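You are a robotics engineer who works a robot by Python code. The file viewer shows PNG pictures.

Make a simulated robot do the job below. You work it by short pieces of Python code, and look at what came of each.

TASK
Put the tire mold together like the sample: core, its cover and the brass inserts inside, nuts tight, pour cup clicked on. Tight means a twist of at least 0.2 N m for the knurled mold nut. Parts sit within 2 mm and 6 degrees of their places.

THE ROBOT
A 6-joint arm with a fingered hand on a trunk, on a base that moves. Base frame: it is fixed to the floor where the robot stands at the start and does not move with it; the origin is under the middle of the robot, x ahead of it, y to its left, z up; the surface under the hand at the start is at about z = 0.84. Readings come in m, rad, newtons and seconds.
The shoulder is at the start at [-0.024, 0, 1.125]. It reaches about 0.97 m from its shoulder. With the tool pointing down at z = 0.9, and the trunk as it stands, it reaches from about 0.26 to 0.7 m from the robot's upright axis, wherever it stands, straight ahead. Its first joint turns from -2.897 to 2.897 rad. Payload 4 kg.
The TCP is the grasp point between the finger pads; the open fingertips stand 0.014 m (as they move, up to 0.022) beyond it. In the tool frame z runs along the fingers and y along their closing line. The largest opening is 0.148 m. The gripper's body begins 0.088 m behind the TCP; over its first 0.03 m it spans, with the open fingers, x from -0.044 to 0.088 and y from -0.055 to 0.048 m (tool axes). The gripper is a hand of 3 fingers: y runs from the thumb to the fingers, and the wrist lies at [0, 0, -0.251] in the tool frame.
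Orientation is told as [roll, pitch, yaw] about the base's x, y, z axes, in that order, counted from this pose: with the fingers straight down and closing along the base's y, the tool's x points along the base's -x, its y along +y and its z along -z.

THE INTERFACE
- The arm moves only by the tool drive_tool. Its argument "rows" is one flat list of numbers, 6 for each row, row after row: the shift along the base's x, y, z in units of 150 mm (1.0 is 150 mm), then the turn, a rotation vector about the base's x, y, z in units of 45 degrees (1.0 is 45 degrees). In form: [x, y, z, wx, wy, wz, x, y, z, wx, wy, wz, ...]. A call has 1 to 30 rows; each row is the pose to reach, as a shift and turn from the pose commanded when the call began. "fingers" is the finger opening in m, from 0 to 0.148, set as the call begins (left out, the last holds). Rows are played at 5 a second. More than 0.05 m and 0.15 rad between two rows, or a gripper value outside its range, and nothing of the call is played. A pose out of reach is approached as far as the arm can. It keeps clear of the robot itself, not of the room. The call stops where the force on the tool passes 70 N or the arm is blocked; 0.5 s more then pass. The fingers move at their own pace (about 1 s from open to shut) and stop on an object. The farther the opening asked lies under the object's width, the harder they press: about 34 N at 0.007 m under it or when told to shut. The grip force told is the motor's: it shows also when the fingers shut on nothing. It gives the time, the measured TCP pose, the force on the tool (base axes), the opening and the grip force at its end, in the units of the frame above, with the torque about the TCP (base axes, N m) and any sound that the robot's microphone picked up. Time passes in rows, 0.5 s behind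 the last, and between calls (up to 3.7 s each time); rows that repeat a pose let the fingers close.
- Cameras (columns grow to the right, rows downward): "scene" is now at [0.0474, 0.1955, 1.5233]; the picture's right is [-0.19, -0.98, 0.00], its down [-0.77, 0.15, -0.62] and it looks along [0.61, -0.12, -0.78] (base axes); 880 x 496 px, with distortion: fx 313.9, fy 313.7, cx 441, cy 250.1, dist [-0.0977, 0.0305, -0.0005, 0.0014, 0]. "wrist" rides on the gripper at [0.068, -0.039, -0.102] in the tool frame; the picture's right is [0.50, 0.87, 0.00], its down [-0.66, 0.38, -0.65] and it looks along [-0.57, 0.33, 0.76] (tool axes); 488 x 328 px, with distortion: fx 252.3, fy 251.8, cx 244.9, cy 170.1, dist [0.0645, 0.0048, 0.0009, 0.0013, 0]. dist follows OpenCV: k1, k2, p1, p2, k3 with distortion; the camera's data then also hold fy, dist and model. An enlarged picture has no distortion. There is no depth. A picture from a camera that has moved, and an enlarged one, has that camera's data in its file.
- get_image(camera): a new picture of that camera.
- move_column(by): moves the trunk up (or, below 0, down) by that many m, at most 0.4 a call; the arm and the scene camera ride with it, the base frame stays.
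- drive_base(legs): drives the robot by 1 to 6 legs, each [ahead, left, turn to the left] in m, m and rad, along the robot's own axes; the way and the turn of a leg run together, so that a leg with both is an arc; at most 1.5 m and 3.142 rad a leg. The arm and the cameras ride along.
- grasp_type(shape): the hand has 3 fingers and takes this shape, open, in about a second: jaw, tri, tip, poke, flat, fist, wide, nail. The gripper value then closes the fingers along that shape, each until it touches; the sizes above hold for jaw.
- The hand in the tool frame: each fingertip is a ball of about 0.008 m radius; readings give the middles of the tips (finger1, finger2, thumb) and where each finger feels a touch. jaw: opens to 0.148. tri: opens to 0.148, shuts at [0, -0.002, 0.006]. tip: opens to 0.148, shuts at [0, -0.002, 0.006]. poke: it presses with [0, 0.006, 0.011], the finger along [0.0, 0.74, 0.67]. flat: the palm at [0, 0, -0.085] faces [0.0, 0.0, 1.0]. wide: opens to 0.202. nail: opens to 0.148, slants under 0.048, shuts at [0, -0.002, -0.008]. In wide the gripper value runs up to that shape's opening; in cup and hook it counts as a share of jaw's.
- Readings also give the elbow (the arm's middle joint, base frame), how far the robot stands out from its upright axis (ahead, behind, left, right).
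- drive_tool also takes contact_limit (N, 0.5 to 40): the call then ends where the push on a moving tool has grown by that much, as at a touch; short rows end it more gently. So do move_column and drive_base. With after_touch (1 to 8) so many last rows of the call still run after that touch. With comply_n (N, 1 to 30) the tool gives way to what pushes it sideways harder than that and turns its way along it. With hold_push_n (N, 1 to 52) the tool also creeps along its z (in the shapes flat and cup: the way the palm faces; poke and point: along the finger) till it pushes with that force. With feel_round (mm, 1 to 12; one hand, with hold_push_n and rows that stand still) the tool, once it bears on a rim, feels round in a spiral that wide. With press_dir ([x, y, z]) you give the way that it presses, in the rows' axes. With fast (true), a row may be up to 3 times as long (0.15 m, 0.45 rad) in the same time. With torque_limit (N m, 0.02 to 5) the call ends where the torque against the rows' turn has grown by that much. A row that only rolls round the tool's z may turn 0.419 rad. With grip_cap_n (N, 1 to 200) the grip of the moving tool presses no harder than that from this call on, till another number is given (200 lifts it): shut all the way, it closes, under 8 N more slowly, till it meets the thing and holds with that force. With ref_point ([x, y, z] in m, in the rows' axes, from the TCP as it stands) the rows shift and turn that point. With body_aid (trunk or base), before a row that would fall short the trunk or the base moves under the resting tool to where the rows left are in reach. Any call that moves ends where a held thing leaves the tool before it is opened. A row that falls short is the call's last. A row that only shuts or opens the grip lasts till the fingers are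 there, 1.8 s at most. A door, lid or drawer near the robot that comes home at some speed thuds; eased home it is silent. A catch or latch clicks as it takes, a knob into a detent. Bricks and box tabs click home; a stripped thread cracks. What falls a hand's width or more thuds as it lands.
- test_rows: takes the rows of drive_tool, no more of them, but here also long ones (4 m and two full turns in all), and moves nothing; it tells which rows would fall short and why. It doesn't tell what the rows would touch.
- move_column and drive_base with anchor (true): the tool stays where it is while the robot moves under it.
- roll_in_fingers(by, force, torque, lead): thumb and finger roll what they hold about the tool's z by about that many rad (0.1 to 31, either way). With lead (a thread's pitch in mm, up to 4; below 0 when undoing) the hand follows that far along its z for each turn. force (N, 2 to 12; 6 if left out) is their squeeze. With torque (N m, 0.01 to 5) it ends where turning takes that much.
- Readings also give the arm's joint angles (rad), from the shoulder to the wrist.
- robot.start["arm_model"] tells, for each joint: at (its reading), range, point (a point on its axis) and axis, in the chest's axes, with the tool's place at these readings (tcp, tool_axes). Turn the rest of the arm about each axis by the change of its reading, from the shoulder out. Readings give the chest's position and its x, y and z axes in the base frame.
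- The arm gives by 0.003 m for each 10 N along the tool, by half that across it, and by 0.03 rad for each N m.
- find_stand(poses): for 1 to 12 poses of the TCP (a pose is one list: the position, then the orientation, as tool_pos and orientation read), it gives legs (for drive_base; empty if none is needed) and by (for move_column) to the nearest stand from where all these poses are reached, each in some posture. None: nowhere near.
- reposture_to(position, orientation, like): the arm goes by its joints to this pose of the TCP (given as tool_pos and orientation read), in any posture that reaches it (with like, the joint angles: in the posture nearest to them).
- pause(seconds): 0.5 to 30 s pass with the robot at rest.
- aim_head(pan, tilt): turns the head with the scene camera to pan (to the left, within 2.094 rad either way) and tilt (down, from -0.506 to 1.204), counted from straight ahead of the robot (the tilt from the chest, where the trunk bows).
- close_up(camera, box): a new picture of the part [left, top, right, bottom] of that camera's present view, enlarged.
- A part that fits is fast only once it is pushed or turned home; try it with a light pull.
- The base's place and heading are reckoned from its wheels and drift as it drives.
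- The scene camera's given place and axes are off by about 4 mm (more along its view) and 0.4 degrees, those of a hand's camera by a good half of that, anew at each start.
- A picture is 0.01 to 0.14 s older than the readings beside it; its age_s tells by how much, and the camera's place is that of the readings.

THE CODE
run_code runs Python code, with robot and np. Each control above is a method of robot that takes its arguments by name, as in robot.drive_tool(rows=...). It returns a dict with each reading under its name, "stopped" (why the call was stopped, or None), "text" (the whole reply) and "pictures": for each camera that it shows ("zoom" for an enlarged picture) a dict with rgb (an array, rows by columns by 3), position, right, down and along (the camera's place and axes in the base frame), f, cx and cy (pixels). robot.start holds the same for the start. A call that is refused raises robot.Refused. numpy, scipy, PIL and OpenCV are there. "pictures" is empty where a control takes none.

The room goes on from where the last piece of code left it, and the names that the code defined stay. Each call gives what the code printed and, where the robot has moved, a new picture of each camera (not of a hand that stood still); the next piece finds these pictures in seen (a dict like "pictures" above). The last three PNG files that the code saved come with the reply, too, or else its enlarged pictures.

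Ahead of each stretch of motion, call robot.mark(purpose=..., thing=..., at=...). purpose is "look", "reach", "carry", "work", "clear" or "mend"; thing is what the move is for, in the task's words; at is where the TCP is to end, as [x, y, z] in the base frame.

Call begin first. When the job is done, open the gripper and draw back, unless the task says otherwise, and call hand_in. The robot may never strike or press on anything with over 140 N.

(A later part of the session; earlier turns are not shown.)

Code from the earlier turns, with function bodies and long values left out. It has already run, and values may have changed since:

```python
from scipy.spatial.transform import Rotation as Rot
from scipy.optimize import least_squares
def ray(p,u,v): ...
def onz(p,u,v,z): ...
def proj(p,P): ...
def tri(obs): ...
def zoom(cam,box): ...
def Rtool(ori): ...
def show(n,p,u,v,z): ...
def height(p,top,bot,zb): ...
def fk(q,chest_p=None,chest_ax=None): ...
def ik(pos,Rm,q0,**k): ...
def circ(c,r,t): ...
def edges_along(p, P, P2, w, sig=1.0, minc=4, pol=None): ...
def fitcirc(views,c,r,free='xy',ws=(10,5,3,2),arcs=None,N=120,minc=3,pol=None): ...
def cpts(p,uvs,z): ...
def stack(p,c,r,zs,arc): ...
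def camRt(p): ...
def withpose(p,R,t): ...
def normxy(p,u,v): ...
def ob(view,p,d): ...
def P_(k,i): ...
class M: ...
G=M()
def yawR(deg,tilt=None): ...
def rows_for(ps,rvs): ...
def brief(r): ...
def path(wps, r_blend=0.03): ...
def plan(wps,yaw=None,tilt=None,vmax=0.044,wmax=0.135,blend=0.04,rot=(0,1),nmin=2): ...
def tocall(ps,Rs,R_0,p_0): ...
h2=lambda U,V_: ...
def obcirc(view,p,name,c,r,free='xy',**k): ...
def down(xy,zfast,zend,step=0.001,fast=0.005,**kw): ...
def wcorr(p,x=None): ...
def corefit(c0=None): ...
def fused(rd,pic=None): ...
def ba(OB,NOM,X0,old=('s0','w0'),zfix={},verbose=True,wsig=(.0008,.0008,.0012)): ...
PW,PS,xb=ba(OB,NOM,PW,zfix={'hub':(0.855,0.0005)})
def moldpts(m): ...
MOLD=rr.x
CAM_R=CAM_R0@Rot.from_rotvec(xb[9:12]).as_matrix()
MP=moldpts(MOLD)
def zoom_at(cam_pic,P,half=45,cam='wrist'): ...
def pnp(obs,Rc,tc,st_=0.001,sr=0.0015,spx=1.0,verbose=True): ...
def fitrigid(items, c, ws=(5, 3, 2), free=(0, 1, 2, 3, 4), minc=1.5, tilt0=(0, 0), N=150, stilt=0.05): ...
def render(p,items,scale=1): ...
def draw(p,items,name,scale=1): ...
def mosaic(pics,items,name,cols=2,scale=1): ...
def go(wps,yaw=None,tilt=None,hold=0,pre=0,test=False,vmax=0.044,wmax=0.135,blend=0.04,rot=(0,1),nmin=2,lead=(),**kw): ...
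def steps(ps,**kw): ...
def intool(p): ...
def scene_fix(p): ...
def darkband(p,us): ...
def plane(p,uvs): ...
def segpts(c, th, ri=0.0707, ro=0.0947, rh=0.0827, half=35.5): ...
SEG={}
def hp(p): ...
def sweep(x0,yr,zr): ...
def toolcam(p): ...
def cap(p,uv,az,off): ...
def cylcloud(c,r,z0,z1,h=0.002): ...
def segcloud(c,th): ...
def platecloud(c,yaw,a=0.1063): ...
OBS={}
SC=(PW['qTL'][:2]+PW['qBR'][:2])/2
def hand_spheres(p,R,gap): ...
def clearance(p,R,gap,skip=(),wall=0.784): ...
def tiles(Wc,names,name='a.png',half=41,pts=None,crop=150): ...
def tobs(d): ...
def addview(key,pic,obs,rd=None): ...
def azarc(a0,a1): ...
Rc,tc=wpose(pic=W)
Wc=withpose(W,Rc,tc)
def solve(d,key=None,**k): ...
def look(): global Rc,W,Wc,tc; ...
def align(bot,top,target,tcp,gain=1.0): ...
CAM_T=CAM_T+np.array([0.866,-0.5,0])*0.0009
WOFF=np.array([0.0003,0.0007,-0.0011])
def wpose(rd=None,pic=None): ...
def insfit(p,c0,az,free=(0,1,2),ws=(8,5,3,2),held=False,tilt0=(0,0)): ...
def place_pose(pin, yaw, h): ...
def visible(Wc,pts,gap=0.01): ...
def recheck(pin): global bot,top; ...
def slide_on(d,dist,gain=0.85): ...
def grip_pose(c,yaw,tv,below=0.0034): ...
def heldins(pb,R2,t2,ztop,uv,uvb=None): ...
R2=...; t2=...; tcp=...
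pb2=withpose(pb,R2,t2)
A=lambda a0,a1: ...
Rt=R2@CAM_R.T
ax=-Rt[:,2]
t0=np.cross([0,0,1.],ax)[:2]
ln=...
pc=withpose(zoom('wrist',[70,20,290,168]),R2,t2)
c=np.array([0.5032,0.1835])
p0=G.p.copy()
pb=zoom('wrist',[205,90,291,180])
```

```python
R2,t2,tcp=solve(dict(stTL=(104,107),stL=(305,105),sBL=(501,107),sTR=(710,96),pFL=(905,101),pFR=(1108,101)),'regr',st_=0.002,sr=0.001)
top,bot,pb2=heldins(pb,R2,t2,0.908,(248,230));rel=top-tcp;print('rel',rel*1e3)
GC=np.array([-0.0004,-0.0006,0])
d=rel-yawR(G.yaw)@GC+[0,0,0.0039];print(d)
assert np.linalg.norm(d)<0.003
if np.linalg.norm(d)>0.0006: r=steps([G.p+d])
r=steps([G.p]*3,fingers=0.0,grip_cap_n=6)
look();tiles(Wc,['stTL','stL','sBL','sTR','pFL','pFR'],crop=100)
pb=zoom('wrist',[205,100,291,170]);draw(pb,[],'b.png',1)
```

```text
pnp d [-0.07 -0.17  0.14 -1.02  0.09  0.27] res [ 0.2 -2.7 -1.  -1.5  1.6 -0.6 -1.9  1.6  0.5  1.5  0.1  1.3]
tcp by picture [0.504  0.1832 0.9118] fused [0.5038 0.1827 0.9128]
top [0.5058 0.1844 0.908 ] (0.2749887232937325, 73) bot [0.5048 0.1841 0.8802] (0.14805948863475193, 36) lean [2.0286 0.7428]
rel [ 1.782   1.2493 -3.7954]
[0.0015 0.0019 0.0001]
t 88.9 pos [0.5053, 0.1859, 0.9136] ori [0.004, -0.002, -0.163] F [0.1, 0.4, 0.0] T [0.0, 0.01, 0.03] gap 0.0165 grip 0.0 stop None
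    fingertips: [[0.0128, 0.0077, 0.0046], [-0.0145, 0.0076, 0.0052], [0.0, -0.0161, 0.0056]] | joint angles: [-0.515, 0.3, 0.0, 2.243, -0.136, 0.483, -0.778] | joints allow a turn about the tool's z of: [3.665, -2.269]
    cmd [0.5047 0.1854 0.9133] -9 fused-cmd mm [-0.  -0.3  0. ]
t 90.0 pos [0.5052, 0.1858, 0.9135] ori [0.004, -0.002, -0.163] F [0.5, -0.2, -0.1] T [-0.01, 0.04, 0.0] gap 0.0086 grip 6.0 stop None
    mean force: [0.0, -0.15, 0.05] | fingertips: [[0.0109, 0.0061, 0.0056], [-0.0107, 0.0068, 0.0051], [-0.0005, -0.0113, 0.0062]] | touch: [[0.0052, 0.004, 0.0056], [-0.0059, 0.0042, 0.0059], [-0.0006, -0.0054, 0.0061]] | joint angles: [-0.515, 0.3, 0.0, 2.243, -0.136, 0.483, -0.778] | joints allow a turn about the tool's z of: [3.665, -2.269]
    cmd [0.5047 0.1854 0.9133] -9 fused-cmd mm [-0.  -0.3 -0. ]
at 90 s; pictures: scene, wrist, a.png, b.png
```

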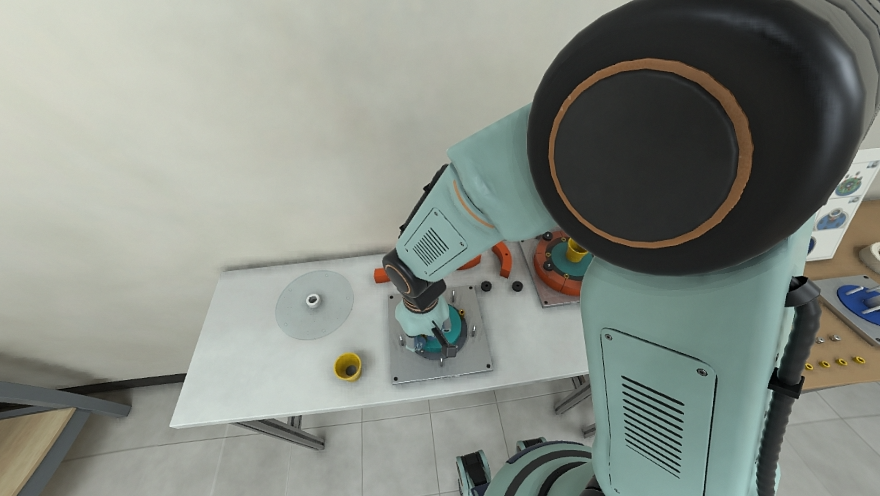

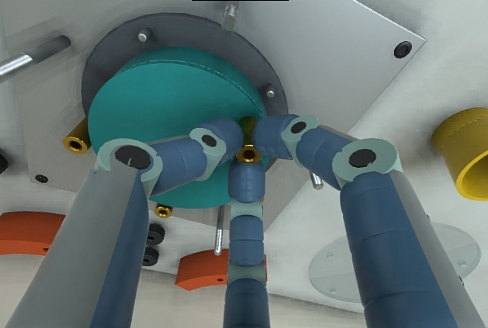

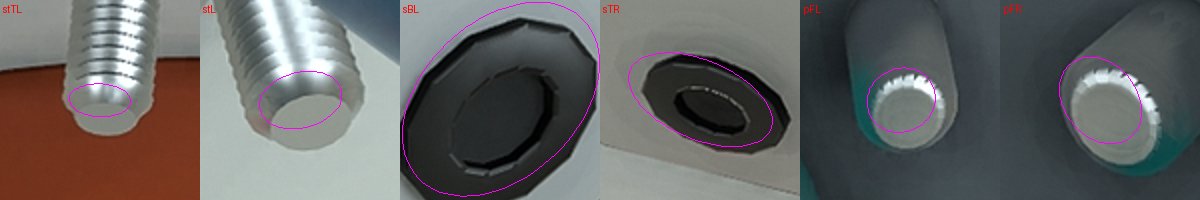

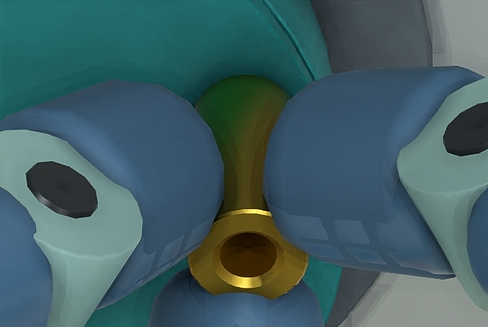

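```python
R2,t2,tcp=solve(dict(stTL=(106,120),stL=(309,123),sBL=(501,121),sTR=(712,112),pFL=(907,119),pFR=(1111,121)),'regr2',st_=0.002,sr=0.001)
top,bot,pb2=heldins(pb,R2,t2,0.908,(249,255));print('rel',(top-tcp)*1e3)
INS=dict(top=R2.T@(top-t2),bot=R2.T@(bot-t2))
T,rv=place_pose(MP['pFL'],-9,0.005);print(T,rv)
rv=rv*0.5;bT=CAM_T+CAM_R@INS['bot'];T=MP['pFL']+[0,0,0.005]-yawR(-9,rv)@bT
T=G.p+(T-tcp);print(T)
assert np.linalg.norm(rv)<0.04
robot.mark(purpose='carry',thing='brass insert 4',at=list(map(float,T-[0,0,0.007])))
r=go([G.p+[0,0,0.003],[T[0],T[1],G.p[2]+0.003],T],tilt=rv,vmax=0.009,blend=0.003,hold=1,rot=(0.1,0.6))
look();tiles(Wc,['stTL','stL','stF','sBL','pFR'],crop=100)
pb=zoom('wrist',[205,90,291,170]);draw(withpose(pb,Rc,tc),[('circ',[*MP['pFL'][:2],0.854],0.0026),('circ',tc+Rc@INS['bot'],0.00625)],'b.png',1)
```

```text
pnp d [-0.58 -0.51 -0.45 -0.62  0.45 -0.18] res [-0.2 -2.7 -1.1 -1.9  2.3  0.4 -1.8  1.   0.4  0.6 -0.2  1.9]
tcp by picture [0.5046 0.1848 0.9118] fused [0.5049 0.1847 0.9134]
top [0.507  0.1862 0.908 ] (0.3867136308736536, 73) bot [0.5058 0.1856 0.8802] (0.2427373842270398, 36) lean [2.3839 1.0866]
rel [ 2.3791  1.3866 -3.7894]
[0.4872 0.1916 0.9033] [ 0.022  -0.0435  0.    ]
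[0.4882 0.1933 0.9037]
t 91.5 pos [0.4874, 0.1932, 0.9046] ori [0.011, -0.019, -0.162] F [0.5, -0.1, -0.6] T [0.02, -0.02, -0.02] gap 0.0085 grip 5.8 stop None
    fingertips: [[0.0113, 0.0059, 0.0051], [-0.0107, 0.0068, 0.0051], [-0.0005, -0.0113, 0.0062]] | touch: [[0.0046, 0.0041, 0.005], [-0.0065, 0.0041, 0.0056], [-0.0007, -0.0046, 0.0063]] | joint angles: [-0.564, 0.304, 0.0, 2.293, -0.185, 0.417, -0.682] | joints allow a turn about the tool's z of: [3.665, -2.269]
    cmd [0.4882 0.1933 0.9037] -9 n 7 fused-cmd mm [-1.2  0.4  0.3]
at 92 s; pictures: scene, wrist, a.png, b.png
```

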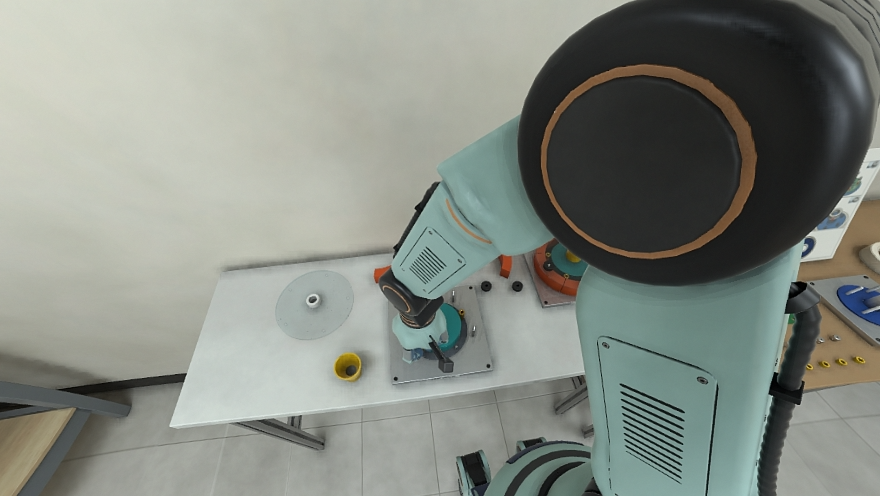

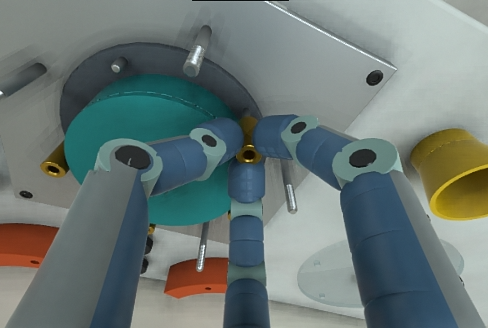

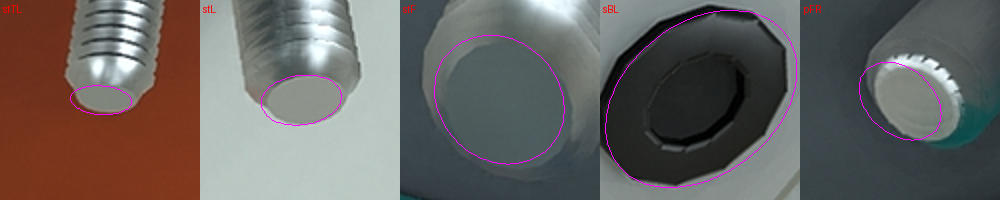

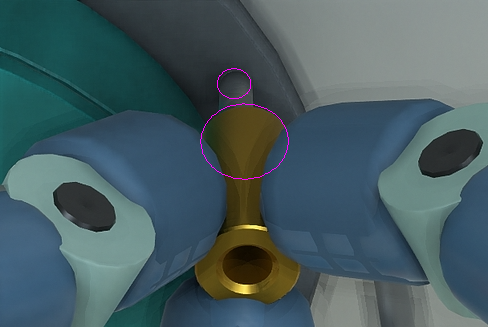

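```python
R2,t2,tcp=solve(dict(stTL=(106,99),stL=(305,99),stF=(509,109),sBL=(697,103),pFR=(914,102)),'pinFL',st_=0.002,sr=0.001)
for k in INS: INS[k]=INS[k]*(1-0.0006/abs((R2@INS[k])[2]))
pb2=recheck(MP['pFL']);e=MP['pFL']-bot
assert np.linalg.norm(e[:2])<0.003 and e[2]<-0.001
r=slide_on(e,tcp[2]-0.8943)
look();tiles(Wc,['stTL','stL','stF','sBL','pFR'],crop=100)
pb=zoom('wrist',[205,90,291,170])
```

```text
pnp d [-0.25 -0.32  0.44 -0.05  0.15 -0.03] res [-0.1 -1.1 -0.8 -0.5  0.6 -1.1  1.1  0.7 -1.2  2. ]
tcp by picture [0.4872 0.1938 0.9032] fused [0.4872 0.1934 0.9038]
top [0.4894 0.195  0.9   ] (0.24951172784678965, 73) bot [0.4887 0.1948 0.8722] (0.19517334905383527, 36) lean [1.4579 0.6074]
rigid [ 1.3055 -0.852  -6.5354] seen [ 1.2513 -0.9566 -6.5539]
resync z
t 94.6 pos [0.4895, 0.1928, 0.8971] ori [0.012, -0.019, -0.162] F [0.1, 1.6, 0.6] T [0.02, -0.01, 0.0] gap 0.0092 grip 6.4 stop stopped in row 13: the force on the tool changed by as much as was asked; the commanded pose now lies on the row's line, as far along as the tool got
    fingertips: [[0.0097, 0.0074, 0.005], [-0.0103, 0.0071, 0.0059], [0.0002, -0.01, 0.0048]] | touch: [[0.0047, 0.0054, 0.0046], [-0.0061, 0.0032, 0.0045], [-0.0009, -0.0052, 0.0063]] | joint angles: [-0.555, 0.321, 0.0, 2.292, -0.19, 0.4, -0.686] | joints allow a turn about the tool's z of: [3.665, -2.269] | stopped in row 13: the force on the tool changed by as much as was asked; the commanded pose now lies on the row's line, as far along as the tool got
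    cmd [0.4893 0.1925 0.8972] -9 fused-cmd mm [-0.1  0.   0. ]
at 95 s; pictures: scene, wrist, a.png
```

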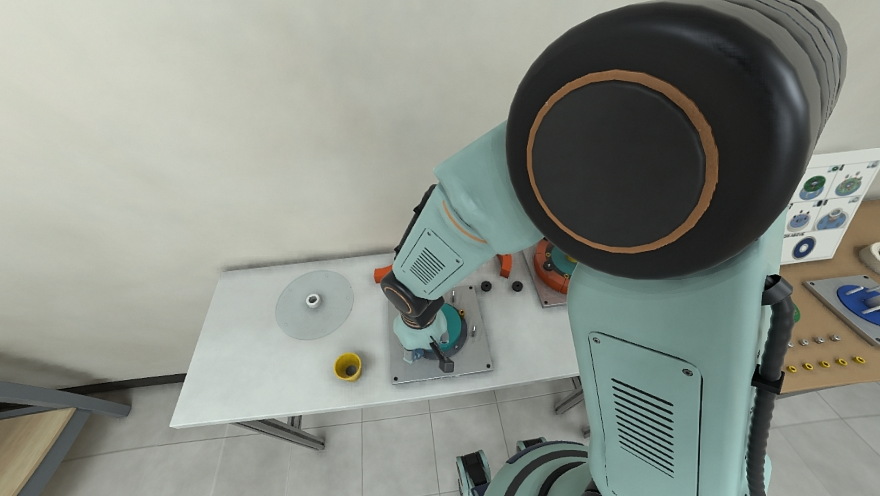

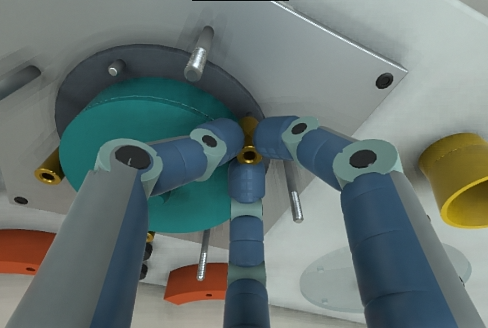

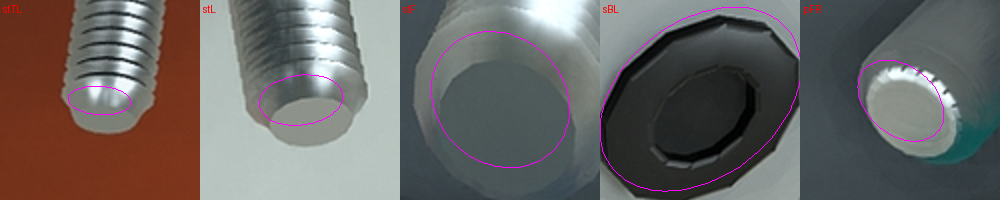

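```python
R2,t2,tcp=solve(dict(stTL=(105,120),stL=(310,121),stF=(508,129),sBL=(703,118),pFR=(909,115)),'pinFL2',st_=0.002,sr=0.001)
pb2=recheck(MP['pFL']);e=MP['pFL']-bot
draw(pb2,[('circ',[*MP['pFL'][:2],0.854],0.0026),('circ',bot+[0,0,.0004],0.00625),('circ',top,0.0063)],'b.png',1.5)
```

```text
pnp d [-0.32 -0.45 -0.65 -0.14  0.68  0.06] res [-0.8 -1.8 -1.1 -0.9  0.8 -0.8  2.   0.3 -1.4  2.7]
tcp by picture [0.4893 0.1924 0.8955] fused [0.4894 0.1922 0.8973]
top [0.4918 0.1941 0.8924] (0.29100695252140935, 73) bot [0.4909 0.1934 0.8646] (0.16946972812423478, 36) lean [1.8604 1.4318]
rigid [-0.7344  0.5077  1.1239] seen [-0.8983  0.4047  1.1052]
at 95 s; pictures: b.png
```

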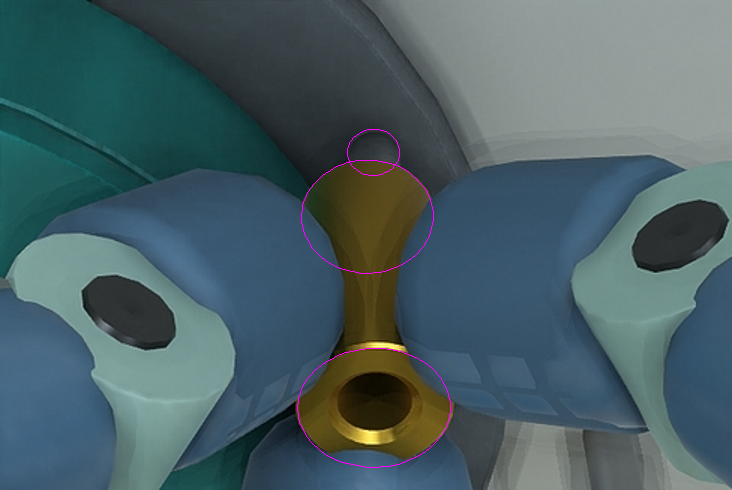

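```python
p0=G.p.copy();d=np.array([-0.0008,0.0004,0])
r=steps([p0+d]+[p0+d-[0,0,0.0005*i] for i in range(1,8)],contact_limit=2.0)
look();tiles(Wc,['stTL','stL','stF','sBL','pFR'],crop=100)
pb=zoom('wrist',[205,90,291,170])
```

```text
resync z
t 96.1 pos [0.4884, 0.1922, 0.8977] ori [0.012, -0.019, -0.162] F [-0.6, -0.4, 0.1] T [-0.02, -0.01, -0.01] gap 0.0093 grip 5.9 stop stopped in row 5: the force on the tool changed by as much as was asked; the commanded pose now lies on the row's line, as far along as the tool got
    fingertips: [[0.0097, 0.0074, 0.005], [-0.0103, 0.0071, 0.0059], [0.0002, -0.01, 0.0048]] | touch: [[0.0054, 0.0051, 0.0054], [-0.0058, 0.0034, 0.0054], [-0.001, -0.0051, 0.0064]] | joint angles: [-0.557, 0.321, 0.0, 2.295, -0.192, 0.398, -0.682] | joints allow a turn about the tool's z of: [3.665, -2.269] | stopped in row 5: the force on the tool changed by as much as was asked; the commanded pose now lies on the row's line, as far along as the tool got
    cmd [0.4885 0.1929 0.8972] -9 fused-cmd mm [-0.5 -0.6  0. ]
at 96 s; pictures: scene, wrist, a.png
```

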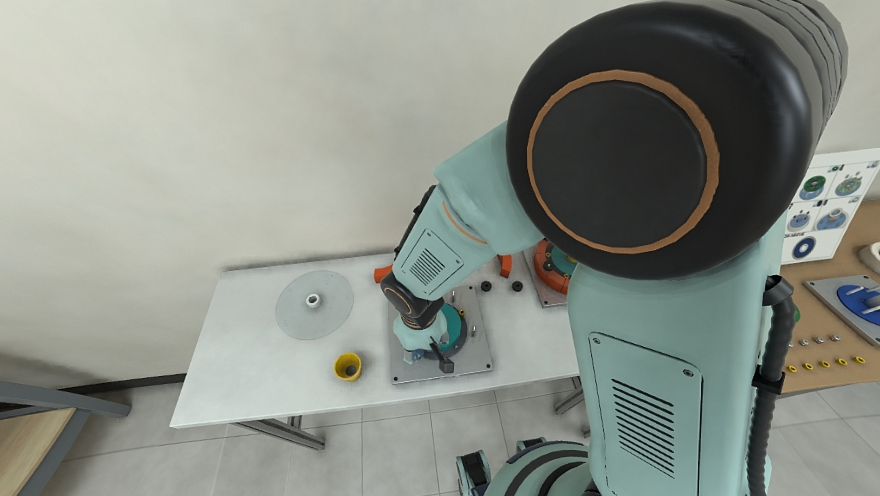

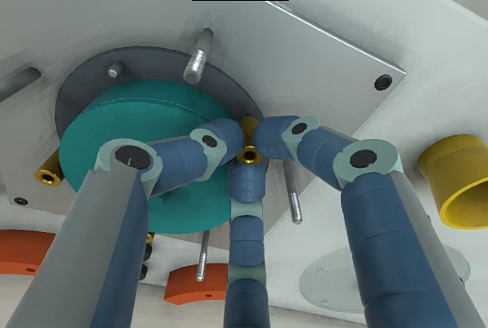

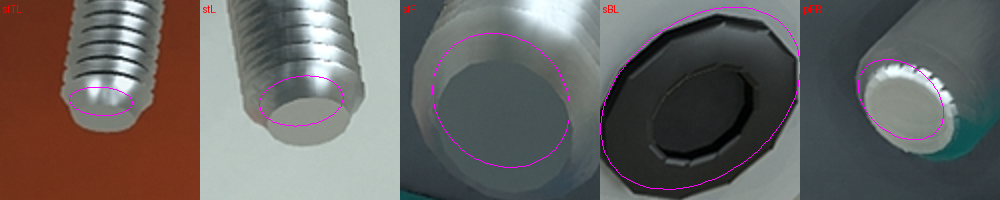

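```python
R2,t2,tcp=solve(dict(stTL=(103,118),stL=(307,121),stF=(505,129),sBL=(702,117),pFR=(906,112)),'pinFL3',st_=0.002,sr=0.001)
pb2=recheck(MP['pFL']);e=MP['pFL']-bot
pc=withpose(zoom('wrist',[215,95,281,139]),R2,t2)
draw(pc,[],'b.png',1.5);print(proj(pc,[*MP['pFL'][:2],0.854])*1.5,proj(pc,bot)*1.5)
```

```text
pnp d [-0.38 -0.33 -0.65 -0.26  0.25  0.36] res [-0.4 -1.1 -1.  -0.8  0.7 -1.1  1.5  0.  -1.2  2.9]
tcp by picture [0.4883 0.1925 0.8954] fused [0.4884 0.1921 0.8972]
top [0.4908 0.1943 0.8922] (0.29536244600637385, 73) bot [0.4898 0.1935 0.8644] (0.18604778453445026, 36) lean [1.9482 1.624 ]
rigid [0.2772 0.436  1.2593] seen [0.1671 0.3235 1.2409]
[[371.5189 238.5272]] [[368.7448 335.945 ]]
at 96 s; pictures: b.png
```

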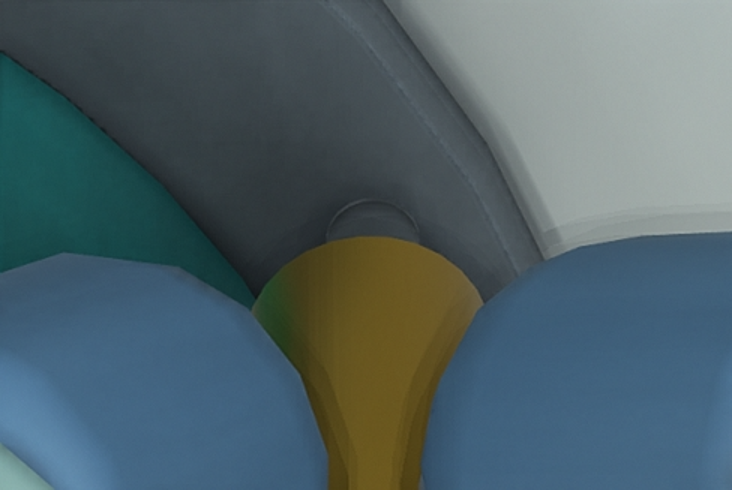

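```python
robot.mark(purpose='clear',thing='brass insert 4',at=list(map(float,G.p+[0,0,0.004])))
p0=G.p.copy()
r=steps([p0,p0,p0+[0,0,0.004]],fingers=0.016)
look()
pb=withpose(zoom('wrist',[195,85,301,170]),Rc,tc)
draw(pb,[('circ',[*MP['pFL'][:2],0.8825],0.0063)],'b.png',1)
```

```text
t 97.6 pos [0.4894, 0.1925, 0.9009] ori [0.012, -0.019, -0.162] F [0.5, -0.5, -0.2] T [0.0, 0.02, 0.03] gap 0.0167 grip 0.1 stop None
    fingertips: [[0.0129, 0.0087, 0.0056], [-0.0123, 0.0078, 0.0047], [0.0005, -0.0146, 0.0053]] | joint angles: [-0.559, 0.312, 0.0, 2.293, -0.187, 0.408, -0.686] | joints allow a turn about the tool's z of: [3.665, -2.269]
    cmd [0.4885 0.1929 0.9012] -9 fused-cmd mm [ 0.1 -0.1 -0.5]
at 98 s; pictures: scene, wrist, b.png
```

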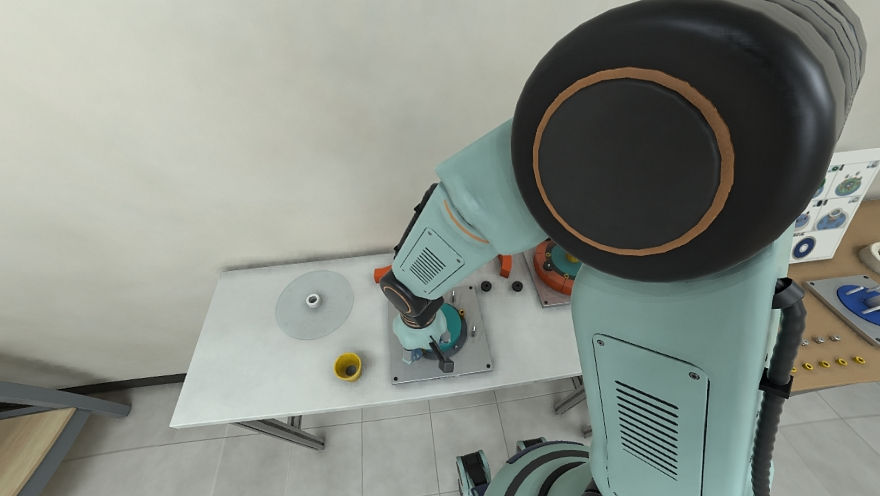

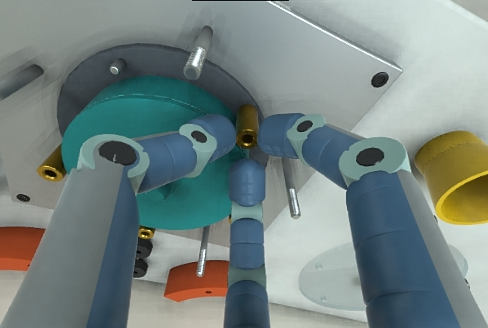

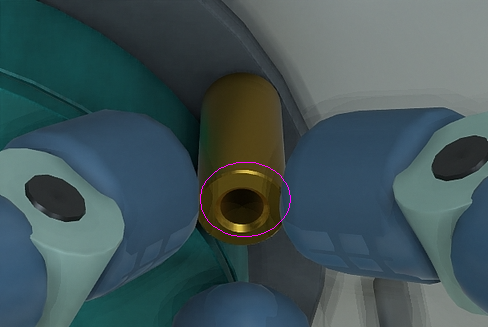

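```python
del OBS['insD'];OBS['ipFL']=cylcloud(MP['pFL'],0.0063,0.854,0.882)
OBS['cover']=cylcloud([0.539,0.1549],0.055,0.854,0.8806,0.0025)
snuts=[SC+0.0827*np.array([np.cos(a),np.sin(a)]) for a in MOLD[2]+np.radians([36,108,180,252,324])]
OBS['sample']=np.vstack([cylcloud(SC,0.097,0.851,0.889,0.004),cylcloud(SC,0.028,0.9,0.94,0.004)]+[cylcloud(c,0.0135,0.889,0.904) for c in snuts])
uv_=lambda a:np.array([np.cos(np.radians(a)),np.sin(np.radians(a)),0])
def seg_grip(k,z=0.8747): c,th=SEG[k];T=c+0.0052*uv_(th);T[2]=z;return T
for k,y in dict(seg4=-61.5,seg5=35.6,seg3=-62.1,seg1=-5.4,seg2=-32.7).items(): print(k,clearance(seg_grip(k),yawR(y),0.042,skip=(k,)))
T=seg_grip('seg4',0.888)-WOFF
wp=[[*G.p[:2],0.945],[0.56,-0.25,0.975],[T[0]-0.01,T[1]-0.005,0.96],T]
wp=[[*G.p[:2],0.95],[0.50,-0.15,0.965],[T[0]-0.005,T[1]-0.005,0.96],T]
ps,Rs,_,_=plan(wp,-61.5,[0,0,0],blend=0.1,rot=(0.1,0.8))
print([(round(b[0][0]*1e3),b[0][1]) for b in (clearance(p,R,0.042,skip=('seg4','ipFL','cover')) for p,R in zip(ps,Rs))])
go(wp,yaw=-61.5,tilt=[0,0,0],blend=0.1,rot=(0.1,0.8),test=True)
```

```text
seg4 [(0.015891822955597542, 'sample'), (0.02610946840056559, 'splate')]
seg5 [(0.051054366585784494, 'splate'), (0.051602857546628814, 'nut5')]
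seg3 [(0.018901792460300226, 'wall'), (0.02148332250750389, 'seg2')]
seg1 [(0.025718386121249225, 'wall'), (0.029610247465052975, 'plate')]
seg2 [(0.017320452934591623, 'wall'), (0.034340512053541966, 'nut2')]
[(12, 'studs'), (16, 'studs'), (25, 'studs'), (32, 'studs'), (34, 'studs'), (39, 'studs'), (47, 'studs'), (66, 'studs'), (97, 'studs'), (97, 'sample'), (73, 'sample'), (53, 'sample'), (44, 'sample'), (38, 'sample'), (43, 'sample'), (43, 'sample'), (39, 'sample'), (46, 'sample'), (43, 'sample'), (31, 'sample'), (24, 'sample'), (22, 'sample')]
22 every row is in reach
fingertips at the last pose, as now bent (base frame): [[0.654, -0.378, 0.883], [0.667, -0.401, 0.884], [0.64, -0.401, 0.884]]
at 98 s; pictures: scene, wrist
```

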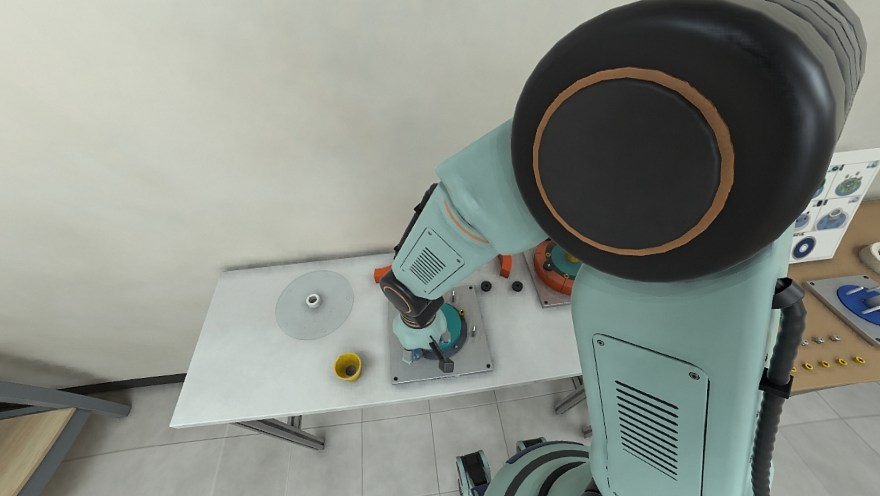

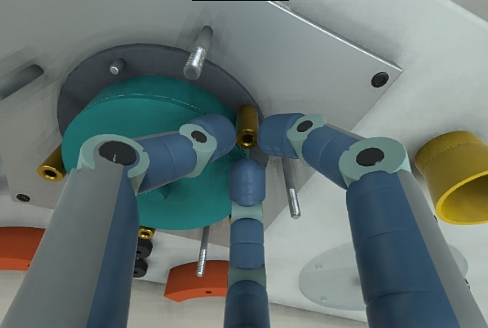

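```python
robot.mark(purpose='reach',thing='mold segment 1',at=list(map(float,seg_grip('seg4',0.876))))
r=go(wp,yaw=-61.5,tilt=[0,0,0],blend=0.1,rot=(0.1,0.8),fingers=0.042,hold=1)
look()
def seg_model(x,ri=0.0709,ro=0.0937,rh=0.0827,half=35.5):
    # x: hole centre xyz, outward angle (rad), tilt xy. returns function (r,a,dz)->points
    Rt=Rot.from_rotvec([x[4],x[5],0]).as_matrix()@Rot.from_rotvec([0,0,x[3]]).as_matrix()
    def f(r,a,dz=0.):
        a=np.radians(a);r=r+0*a;return x[:3]+np.c_[r*np.cos(a)-rh,r*np.sin(a),dz+0*r]@Rt.T
    return f,Rt
def seg_curves(x,cam,N=60):
    f,Rt=seg_model(x);a=np.linspace(-34,34,N);rr=np.linspace(0.0725,0.092,N//3);t=np.linspace(0,2*np.pi,24,endpoint=False);H=0.0318;out=[];e=0.01
    def add(P,P2,nrm):
        # top edge always; bottom edge where the side faces the camera
        out.append((P,P2,np.ones(len(P),bool)))
        vis=((cam-P)*nrm).sum(1)>0.012;dz=Rt@[0,0,-H];out.append((P+dz,P2+dz,vis))
    rad=lambda a:np.c_[np.cos(np.radians(a)),np.sin(np.radians(a)),0*a]@Rt.T
    add(f(0.0709,a),f(0.0709,a+e),-rad(a));add(f(0.0937,a),f(0.0937,a+e),rad(a))
    for s in (-1,1): add(f(rr,s*35.5+0*rr),f(rr+1e-5,s*35.5+0*rr),rad(s*125.5+0*rr))
    hole=lambda t:x[:3]+0.0036*np.c_[np.cos(t),np.sin(t),0*t]@Rt.T
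    out.append((hole(t),hole(t+1e-3),np.ones(len(t),bool)))
    return np.vstack([o[0] for o in out]),np.vstack([o[1] for o in out]),np.concatenate([o[2] for o in out])
def unocc(p,P,gap,margin=0.002):
    R,o=camRt(p);Rt=R@CAM_R.T;C,r=hand_spheres(o-Rt@CAM_T,Rt,gap);C,r=C[:-5],r[:-5]
    D=P-o;L=np.linalg.norm(D,axis=1);D/=L[:,None];s=D@(C-o).T;d2=((C-o)**2).sum(1)[None]-s**2
    return ~((d2<(r+margin)**2)&(s<L[:,None]+0.002)).any(1)
def segfit(p,x0,gap,free=(0,1,3),ws=(10,6,3,2),prior=None):
    x=np.array(x0,float);free=list(free);cam=np.array(p['position'])
    for w in ws:
        P,P2,v=seg_curves(x,cam);v&=unocc(p,P,gap)
        e,n,ok=edges_along(p,P,P2,w,minc=2);ok&=v
        def f(y):
            z=x.copy();z[free]=y;return np.r_[((proj(p,seg_curves(z,cam)[0][ok])-e[ok])*n[ok]).sum(1),z[4:6]/0.1]
        res=least_squares(f,x[free],loss='cauchy',f_scale=max(0.5,w/5),x_scale=1e-3);x[free]=res.x
    print('seg',x[:3],'dir',round(np.degrees(x[3]),2),'tilt',np.round(np.degrees(x[4:]),2),'med',round(float(np.median(np.abs(res.fun))),2),'n',ok.sum())
    G.segpts=seg_curves(x,cam)[0][ok]
    return x
def seg_items(x):
    f,Rt=seg_model(x);a=np.linspace(-35.5,35.5,30)
    return [('line',np.vstack([f(0.0709,a),f(0.0937,a[::-1]),f(0.0709,a[:1])])),('circ',x[:3],0.0036)]
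pz=withpose(zoom('wrist',[110,30,400,250]),Rc,tc)
c,th=SEG['seg4'];xs=segfit(pz,[*c,np.radians(th),0,0],0.042)
xs2=segfit(pz,xs,0.042,free=(0,1,2,3),ws=(3,2))
draw(pz,seg_items(xs)+[('ball',q,0.0003) for q in G.segpts],'b.png',2)
```

```text
t 102.4 pos [0.6536, -0.3925, 0.8894] ori [0.0, -0.004, -1.076] F [-0.5, -0.3, -0.3] T [-0.01, -0.01, -0.05] gap 0.0431 grip 0.0 stop None
    fingertips: [[0.0243, 0.0135, 0.006], [-0.0252, 0.0135, 0.0055], [-0.0007, -0.0277, 0.0052]] | joint angles: [0.688, 0.829, 0.0, 1.288, 0.103, 0.922, -1.241] | joints allow a turn about the tool's z of: [4.189, -1.745]
    cmd [ 0.6533 -0.3929  0.8891] -61.5 n 23 fused-cmd mm [-0.1  0.1 -0.1]
seg [ 0.6513 -0.3862  0.872 ] dir -92.31 tilt [0. 0.] med 0.15 n 158
seg [ 0.6516 -0.3863  0.8717] dir -92.21 tilt [0. 0.] med 0.12 n 162
at 102 s; pictures: scene, wrist, b.png
```

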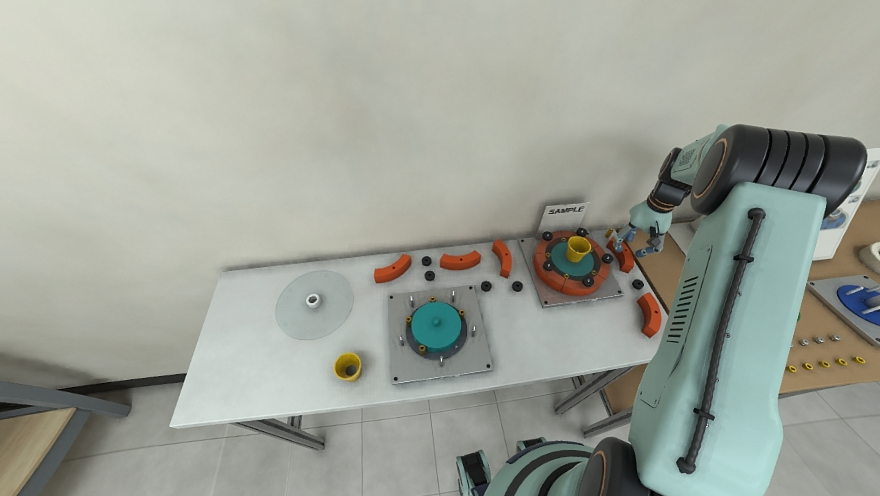

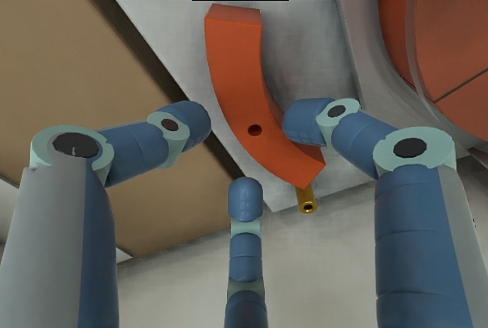

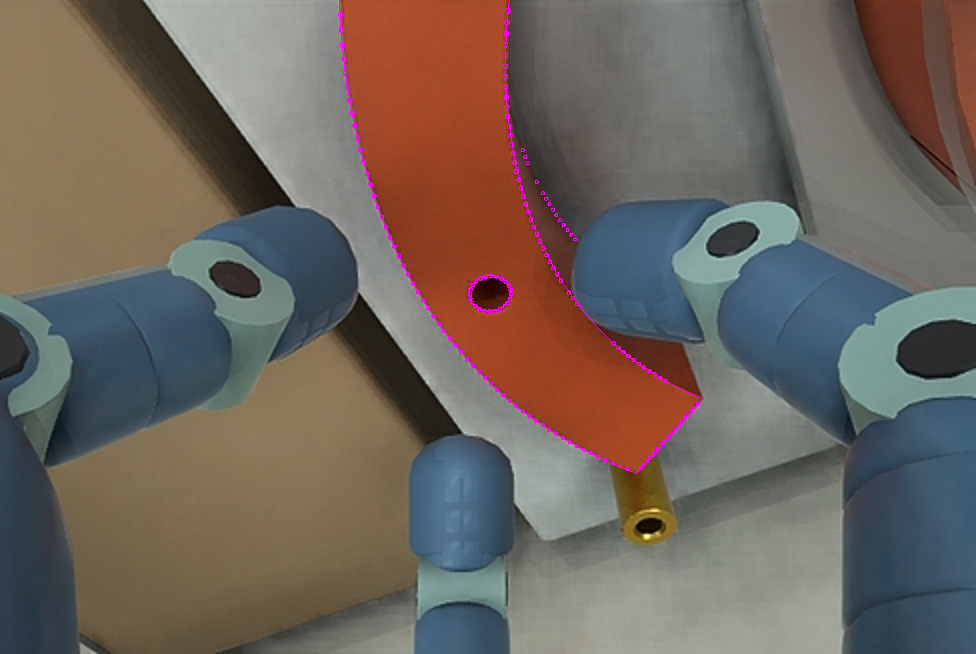

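```python
pe=withpose(zoom('wrist',[270,175,350,229]),Rc,tc)
c0=onz(pe,*proj(pe,onz(pz,*h2(650,526),0.868))[0],0.8672);eE=fitcirc(pe,c0,0.003,'xy',ws=(4,2));print('insE',eE,PW['insE'])
def grab_seg(xs2,fingeroff,depth=0.003):
    tcp=tc-Rc@CAM_R.T@CAM_T;th=np.degrees(xs2[3])
    T=xs2[:3]+0.0052*uv_(th)+[0,0,0.0057-depth];d=T-tcp;yaw=th+fingeroff;yaw+=360*round((G.yaw-yaw)/360);print('d',d*1e3,'yaw',yaw)
    assert np.linalg.norm(d[:2])<0.006 and abs(yaw-G.yaw)<4
    go([G.p+d*[1,1,0.35],G.p+d],yaw=yaw,vmax=0.006,blend=0.003,rot=(0,0.5))
    steps([G.p]*3,fingers=0.0,grip_cap_n=7)
    look();return withpose(zoom('wrist',[130,0,400,250]),Rc,tc)
pz=grab_seg(xs2,30)
xs=segfit(pz,xs2,0.03,free=(0,1,2,3,4,5),ws=(8,5,3,2))
draw(pz,seg_items(xs),'b.png',1.5)
```

```text
insE (array([ 0.7293, -0.3879,  0.8672,  0.003 ]), 0.19077400226732463, 111) [ 0.7318 -0.3882  0.8677]
d [ -2.4342   0.4417 -13.6774] yaw -62.213978075292104
t 103.6 pos [0.6507, -0.3937, 0.8745] ori [0.001, -0.004, -1.084] F [0.3, -0.3, 0.2] T [0.03, -0.03, 0.0] gap 0.0431 grip 0.0 stop None
    fingertips: [[0.0243, 0.0135, 0.006], [-0.0252, 0.0135, 0.0055], [-0.0007, -0.0277, 0.0052]] | joint angles: [0.689, 0.846, 0.0, 1.3, 0.105, 0.894, -1.237] | joints allow a turn about the tool's z of: [4.189, -1.745]
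    cmd [ 0.6509 -0.3924  0.8754] -62.21 n 4 fused-cmd mm [-0.6 -0.9 -0.9]
t 105.3 pos [0.6505, -0.3937, 0.8745] ori [0.001, -0.004, -1.084] F [-0.2, -0.5, -0.4] T [0.02, 0.0, 0.0] gap 0.0303 grip 7.2 stop None
    mean force: [-0.07, 0.02, -0.07] | fingertips: [[0.0186, 0.0107, 0.0059], [-0.0181, 0.009, 0.005], [0.0006, -0.0201, 0.0044]] | touch: [[0.0138, 0.0074, 0.0059], [-0.0112, 0.0106, 0.0054], [0.0048, -0.017, 0.0046]] | joint angles: [0.689, 0.846, 0.0, 1.3, 0.105, 0.894, -1.237] | joints allow a turn about the tool's z of: [4.189, -1.745]
    cmd [ 0.6509 -0.3924  0.8754] -62.21 fused-cmd mm [-0.7 -0.9 -0.9]
seg [ 0.6513 -0.389   0.8719] dir -92.9 tilt [-1.52  0.22] med 0.11 n 187
at 105 s; pictures: scene, wrist, b.png
```

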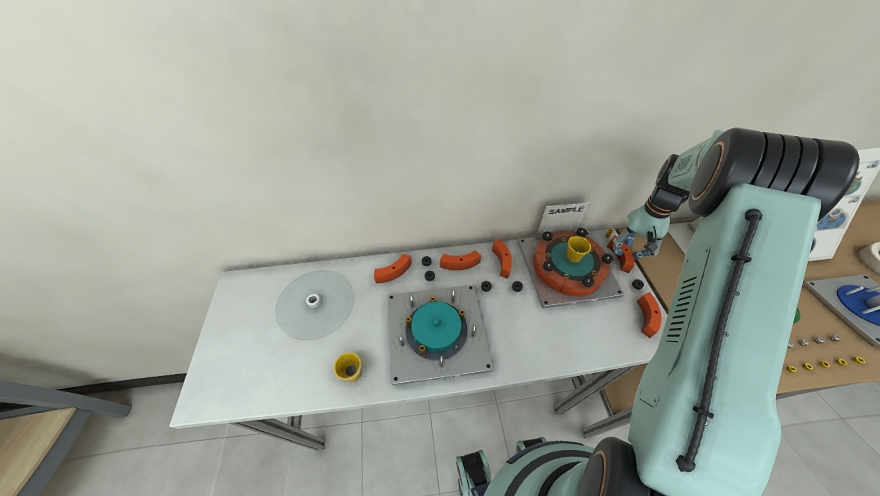

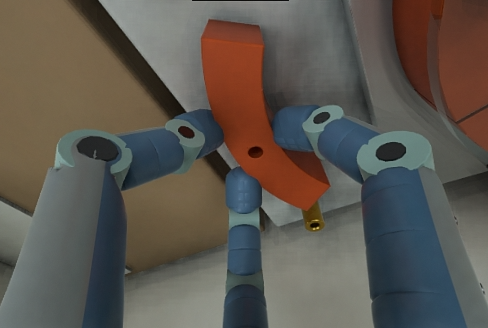

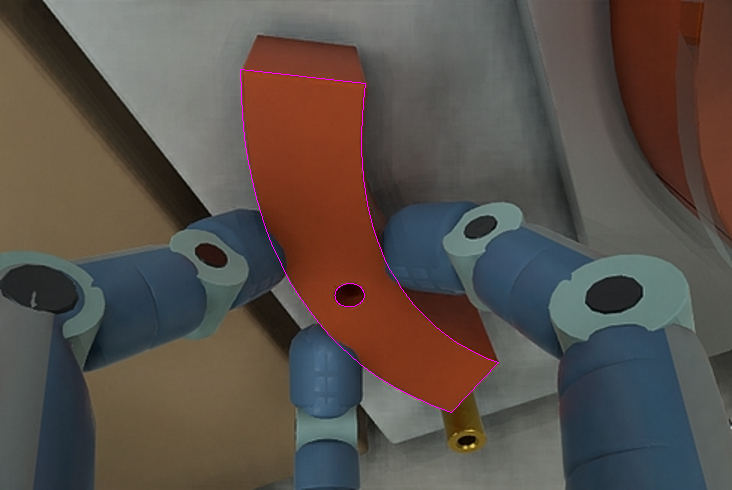

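```python
STA=dict(stTL=36,stL=108,stF=180,stR=252,stTR=324)
def seg_hold(xs,R_,t_):
    f,Rs=seg_model(xs);Rt=R_@CAM_R.T;tcp=t_-Rt@CAM_T
    return Rt.T@(xs[:3]-tcp),Rt.T@Rs     # hole top and axes in the tool frame
def seg_pose(stud,h,yaw_guess):
    # hand pose (picture frame) with the segment level, its underside h over the stud's top
    Rw=Rot.from_rotvec([0,0,MOLD[2]+np.radians(STA[stud])]).as_matrix()@HOLD[1].T
    f=lambda v:Rot.from_matrix(yawR(v[0],[v[1],v[2],0])@Rw.T).as_rotvec()
    v=least_squares(f,[yaw_guess,0,0]).x
    return MP[stud]+[0,0,h+0.0318]-Rw@HOLD[0],v[0],np.array([v[1],v[2],0])
def seg_now(R_,t_):
    Rt=R_@CAM_R.T;tcp=t_-Rt@CAM_T;Rs=Rt@HOLD[1];z=Rs[:,2];tl=np.cross([0,0,1.],z);Rz=Rot.from_rotvec(-tl).as_matrix()@Rs
    return np.r_[tcp+Rt@HOLD[0],np.arctan2(Rz[1,0],Rz[0,0]),tl[:2]]
HOLD=seg_hold(xs,Rc,tc);print(HOLD[0])
T,yw,rv=seg_pose('stTR',0.007,-9);print(T,yw,rv);T=T-WOFF;p0=G.p.copy()
robot.mark(purpose='carry',thing='mold segment 1',at=[float(T[0]),float(T[1]),0.892])
r=go([[*G.p[:2],1.0],[*T[:2],1.0],T],yaw=yw,tilt=rv,lead=[p0+[0,0,0.003]],vmax=0.04,blend=0.06,hold=1,rot=(0.2,0.85),grip_cap_n=11)
del OBS['seg4']
look();vis=[k for k in visible(Wc,MP,0.03) if k[0]=='s'];print(vis)
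tiles(Wc,vis[:6],crop=100)
```

```text
[0.003  0.0025 0.0018]
[0.6058 0.0994 0.9444] -8.224937096058627 [0.0172 0.0156 0.    ]
t 110.2 pos [0.6046, 0.0983, 0.9455] ori [0.015, 0.017, -0.151] F [0.4, -0.7, -0.6] T [-0.01, 0.01, -0.01] gap 0.0277 grip 11.7 stop None
    fingertips: [[0.0195, 0.0114, 0.0065], [-0.016, 0.0092, 0.0052], [0.0002, -0.0189, 0.0049]] | touch: [[0.015, 0.0097, 0.006], [-0.0111, 0.0108, 0.0048], [0.0039, -0.0161, 0.005]] | joint angles: [-0.218, 0.337, 0.0, 2.004, -0.014, 0.682, -1.194] | joints allow a turn about the tool's z of: [4.189, -1.745]
    cmd [0.6055 0.0987 0.9455] -8.22 n 24 fused-cmd mm [-1.2 -0.7 -0.4]
['stTR', 'sTR']
at 110 s; pictures: scene, wrist, a.png
```

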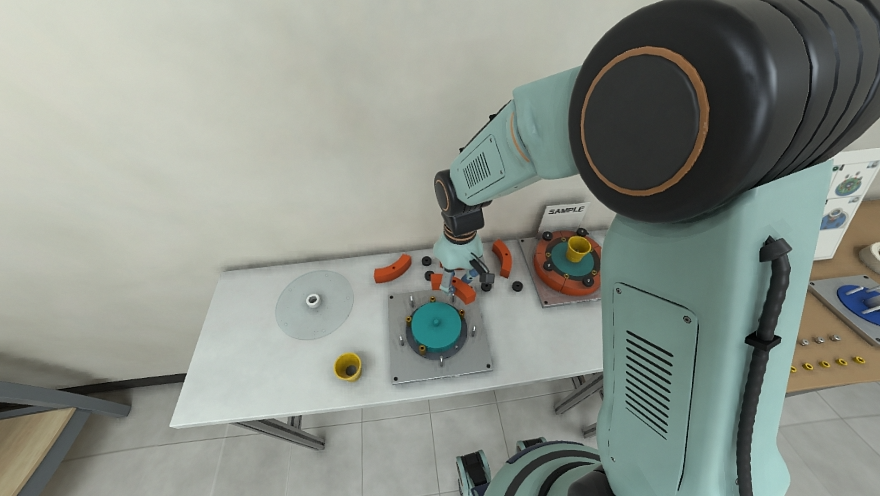

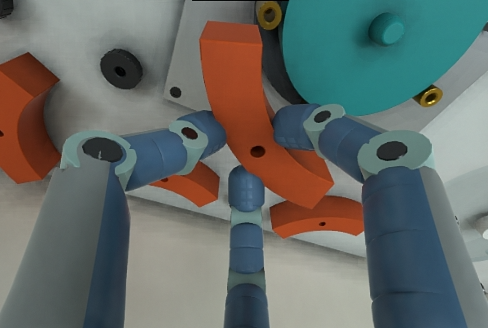

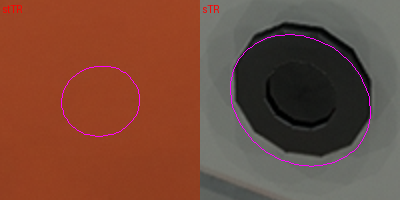

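```python
ps_=withpose(zoom('scene',[385,292,490,372]),*PS['s1'])
cv_=fitcirc(ps_,[0.539,0.1549,0.8804],0.055,'xyr',arcs=[[(-100,100)]],ws=(4,2));print('cover',cv_)
kn=fitcirc(ps_,[0.539,0.1549,0.8944],0.005,'xy',ws=(4,2),minc=0.5);print('knob',kn)
for k in('pL','pFL','pR','pT'):
    q=fitcirc(ps_,[*MP[k][:2],0.8818],0.003,'xy',ws=(4,2));print(k,q[0][:2]-MP[k][:2],q[1]);MP['i'+k]=np.r_[q[0][:2],0.8826]
MP['cknob']=np.r_[kn[0][:3]]
draw(ps_,[('circ',cv_[0][:3],cv_[0][3]),('circ',kn[0][:3],0.005)]+[('circ',MP['i'+k],0.0063) for k in('pL','pFL','pR','pT')]+[('circ',v,0.002) for k,v in MP.items() if k[:2]=='st'],'b.png')
ALL={**PW,**MP}
tiles(Wc,['sTR','ipR','ipL','cknob','seg1'],crop=120,pts=ALL)
```

```text
cover (array([0.5394, 0.1544, 0.8804, 0.0549]), 0.11990324554002436, 64)
knob (array([0.5391, 0.1545, 0.8944, 0.005 ]), 0.22931875913328265, 120)
pL [-0.0001 -0.0004] 0.5257128496863609
pFL [-0.0001  0.0001] 0.62290943046668
pR [ 0.0005 -0.0004] 0.2078896976281854
pT [-0.0001  0.0004] 0.4459431258505313
at 110 s; pictures: b.png, a.png
```

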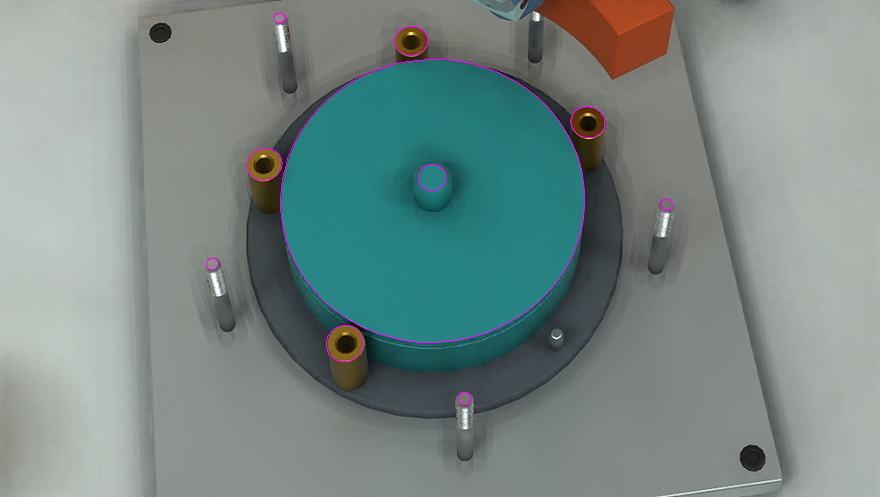

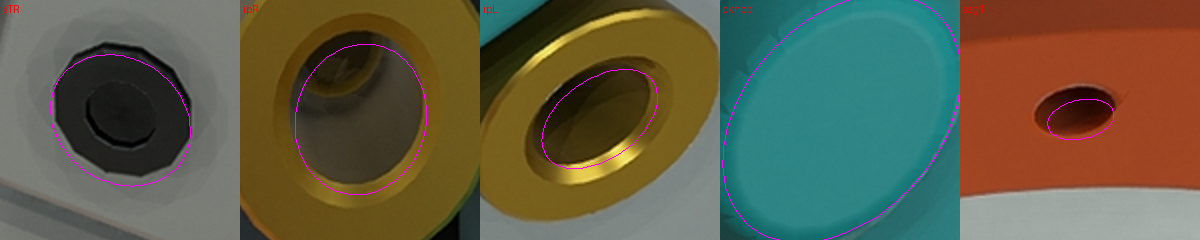

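```python
R2,t2,tcp=solve(dict(sTR=(121,115),ipR=(357,111),ipL=(598,121),cknob=(840,122),seg1=(1074,111)),None,st_=0.002,sr=0.001,spx=2)
def seg_check(stud):
    global xs,HOLD
    pz=withpose(zoom('wrist',[130,0,400,250]),R2,t2)
    xs=segfit(pz,seg_now(R2,t2),0.028,free=(0,1,2,3,4,5),ws=(8,5,3,2));HOLD=seg_hold(xs,R2,t2)
    f,Rs=seg_model(xs);b=xs[:3]-0.0318*Rs[:,2]
    print('bottom hole to stud top mm',(MP[stud]-b)*1e3,'dir err',(np.degrees(MOLD[2]-xs[3])+STA[stud]+180)%360-180)
    return pz
pz=seg_check('stTR')
psg=withpose(zoom('scene',[420,262,490,312]),*PS['s1'])
_un=unocc;unocc=lambda p,P,gap:np.ones(len(P),bool)
xq=segfit(psg,xs,0,free=(0,1,3),ws=(6,4,2));unocc=_un
mosaic([pz,psg],[seg_items(xs),seg_items(xs)+[('circ',[*MP['stTR'][:2],0.851],0.003)]],'b.png')
```

```text
pnp d [ 0.04  0.1   0.2  -0.03 -0.72  0.92] res [-0.8  0.5  1.2  2.2 -0.9 -2.1 -0.8 -2.1  1.8  2.6]
tcp by picture [0.6049 0.0984 0.9441] fused [0.6045 0.0975 0.9449]
seg [0.6017 0.1023 0.9422] dir -37.44 tilt [ 0.06 -0.4 ] med 0.14 n 156
bottom hole to stud top mm [ 1.1748  0.025  -6.5879] dir err -1.5098182239662492
seg [0.6018 0.1029 0.9422] dir -37.51 tilt [ 0.06 -0.4 ] med 0.55 n 233
at 110 s; pictures: b.png
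```

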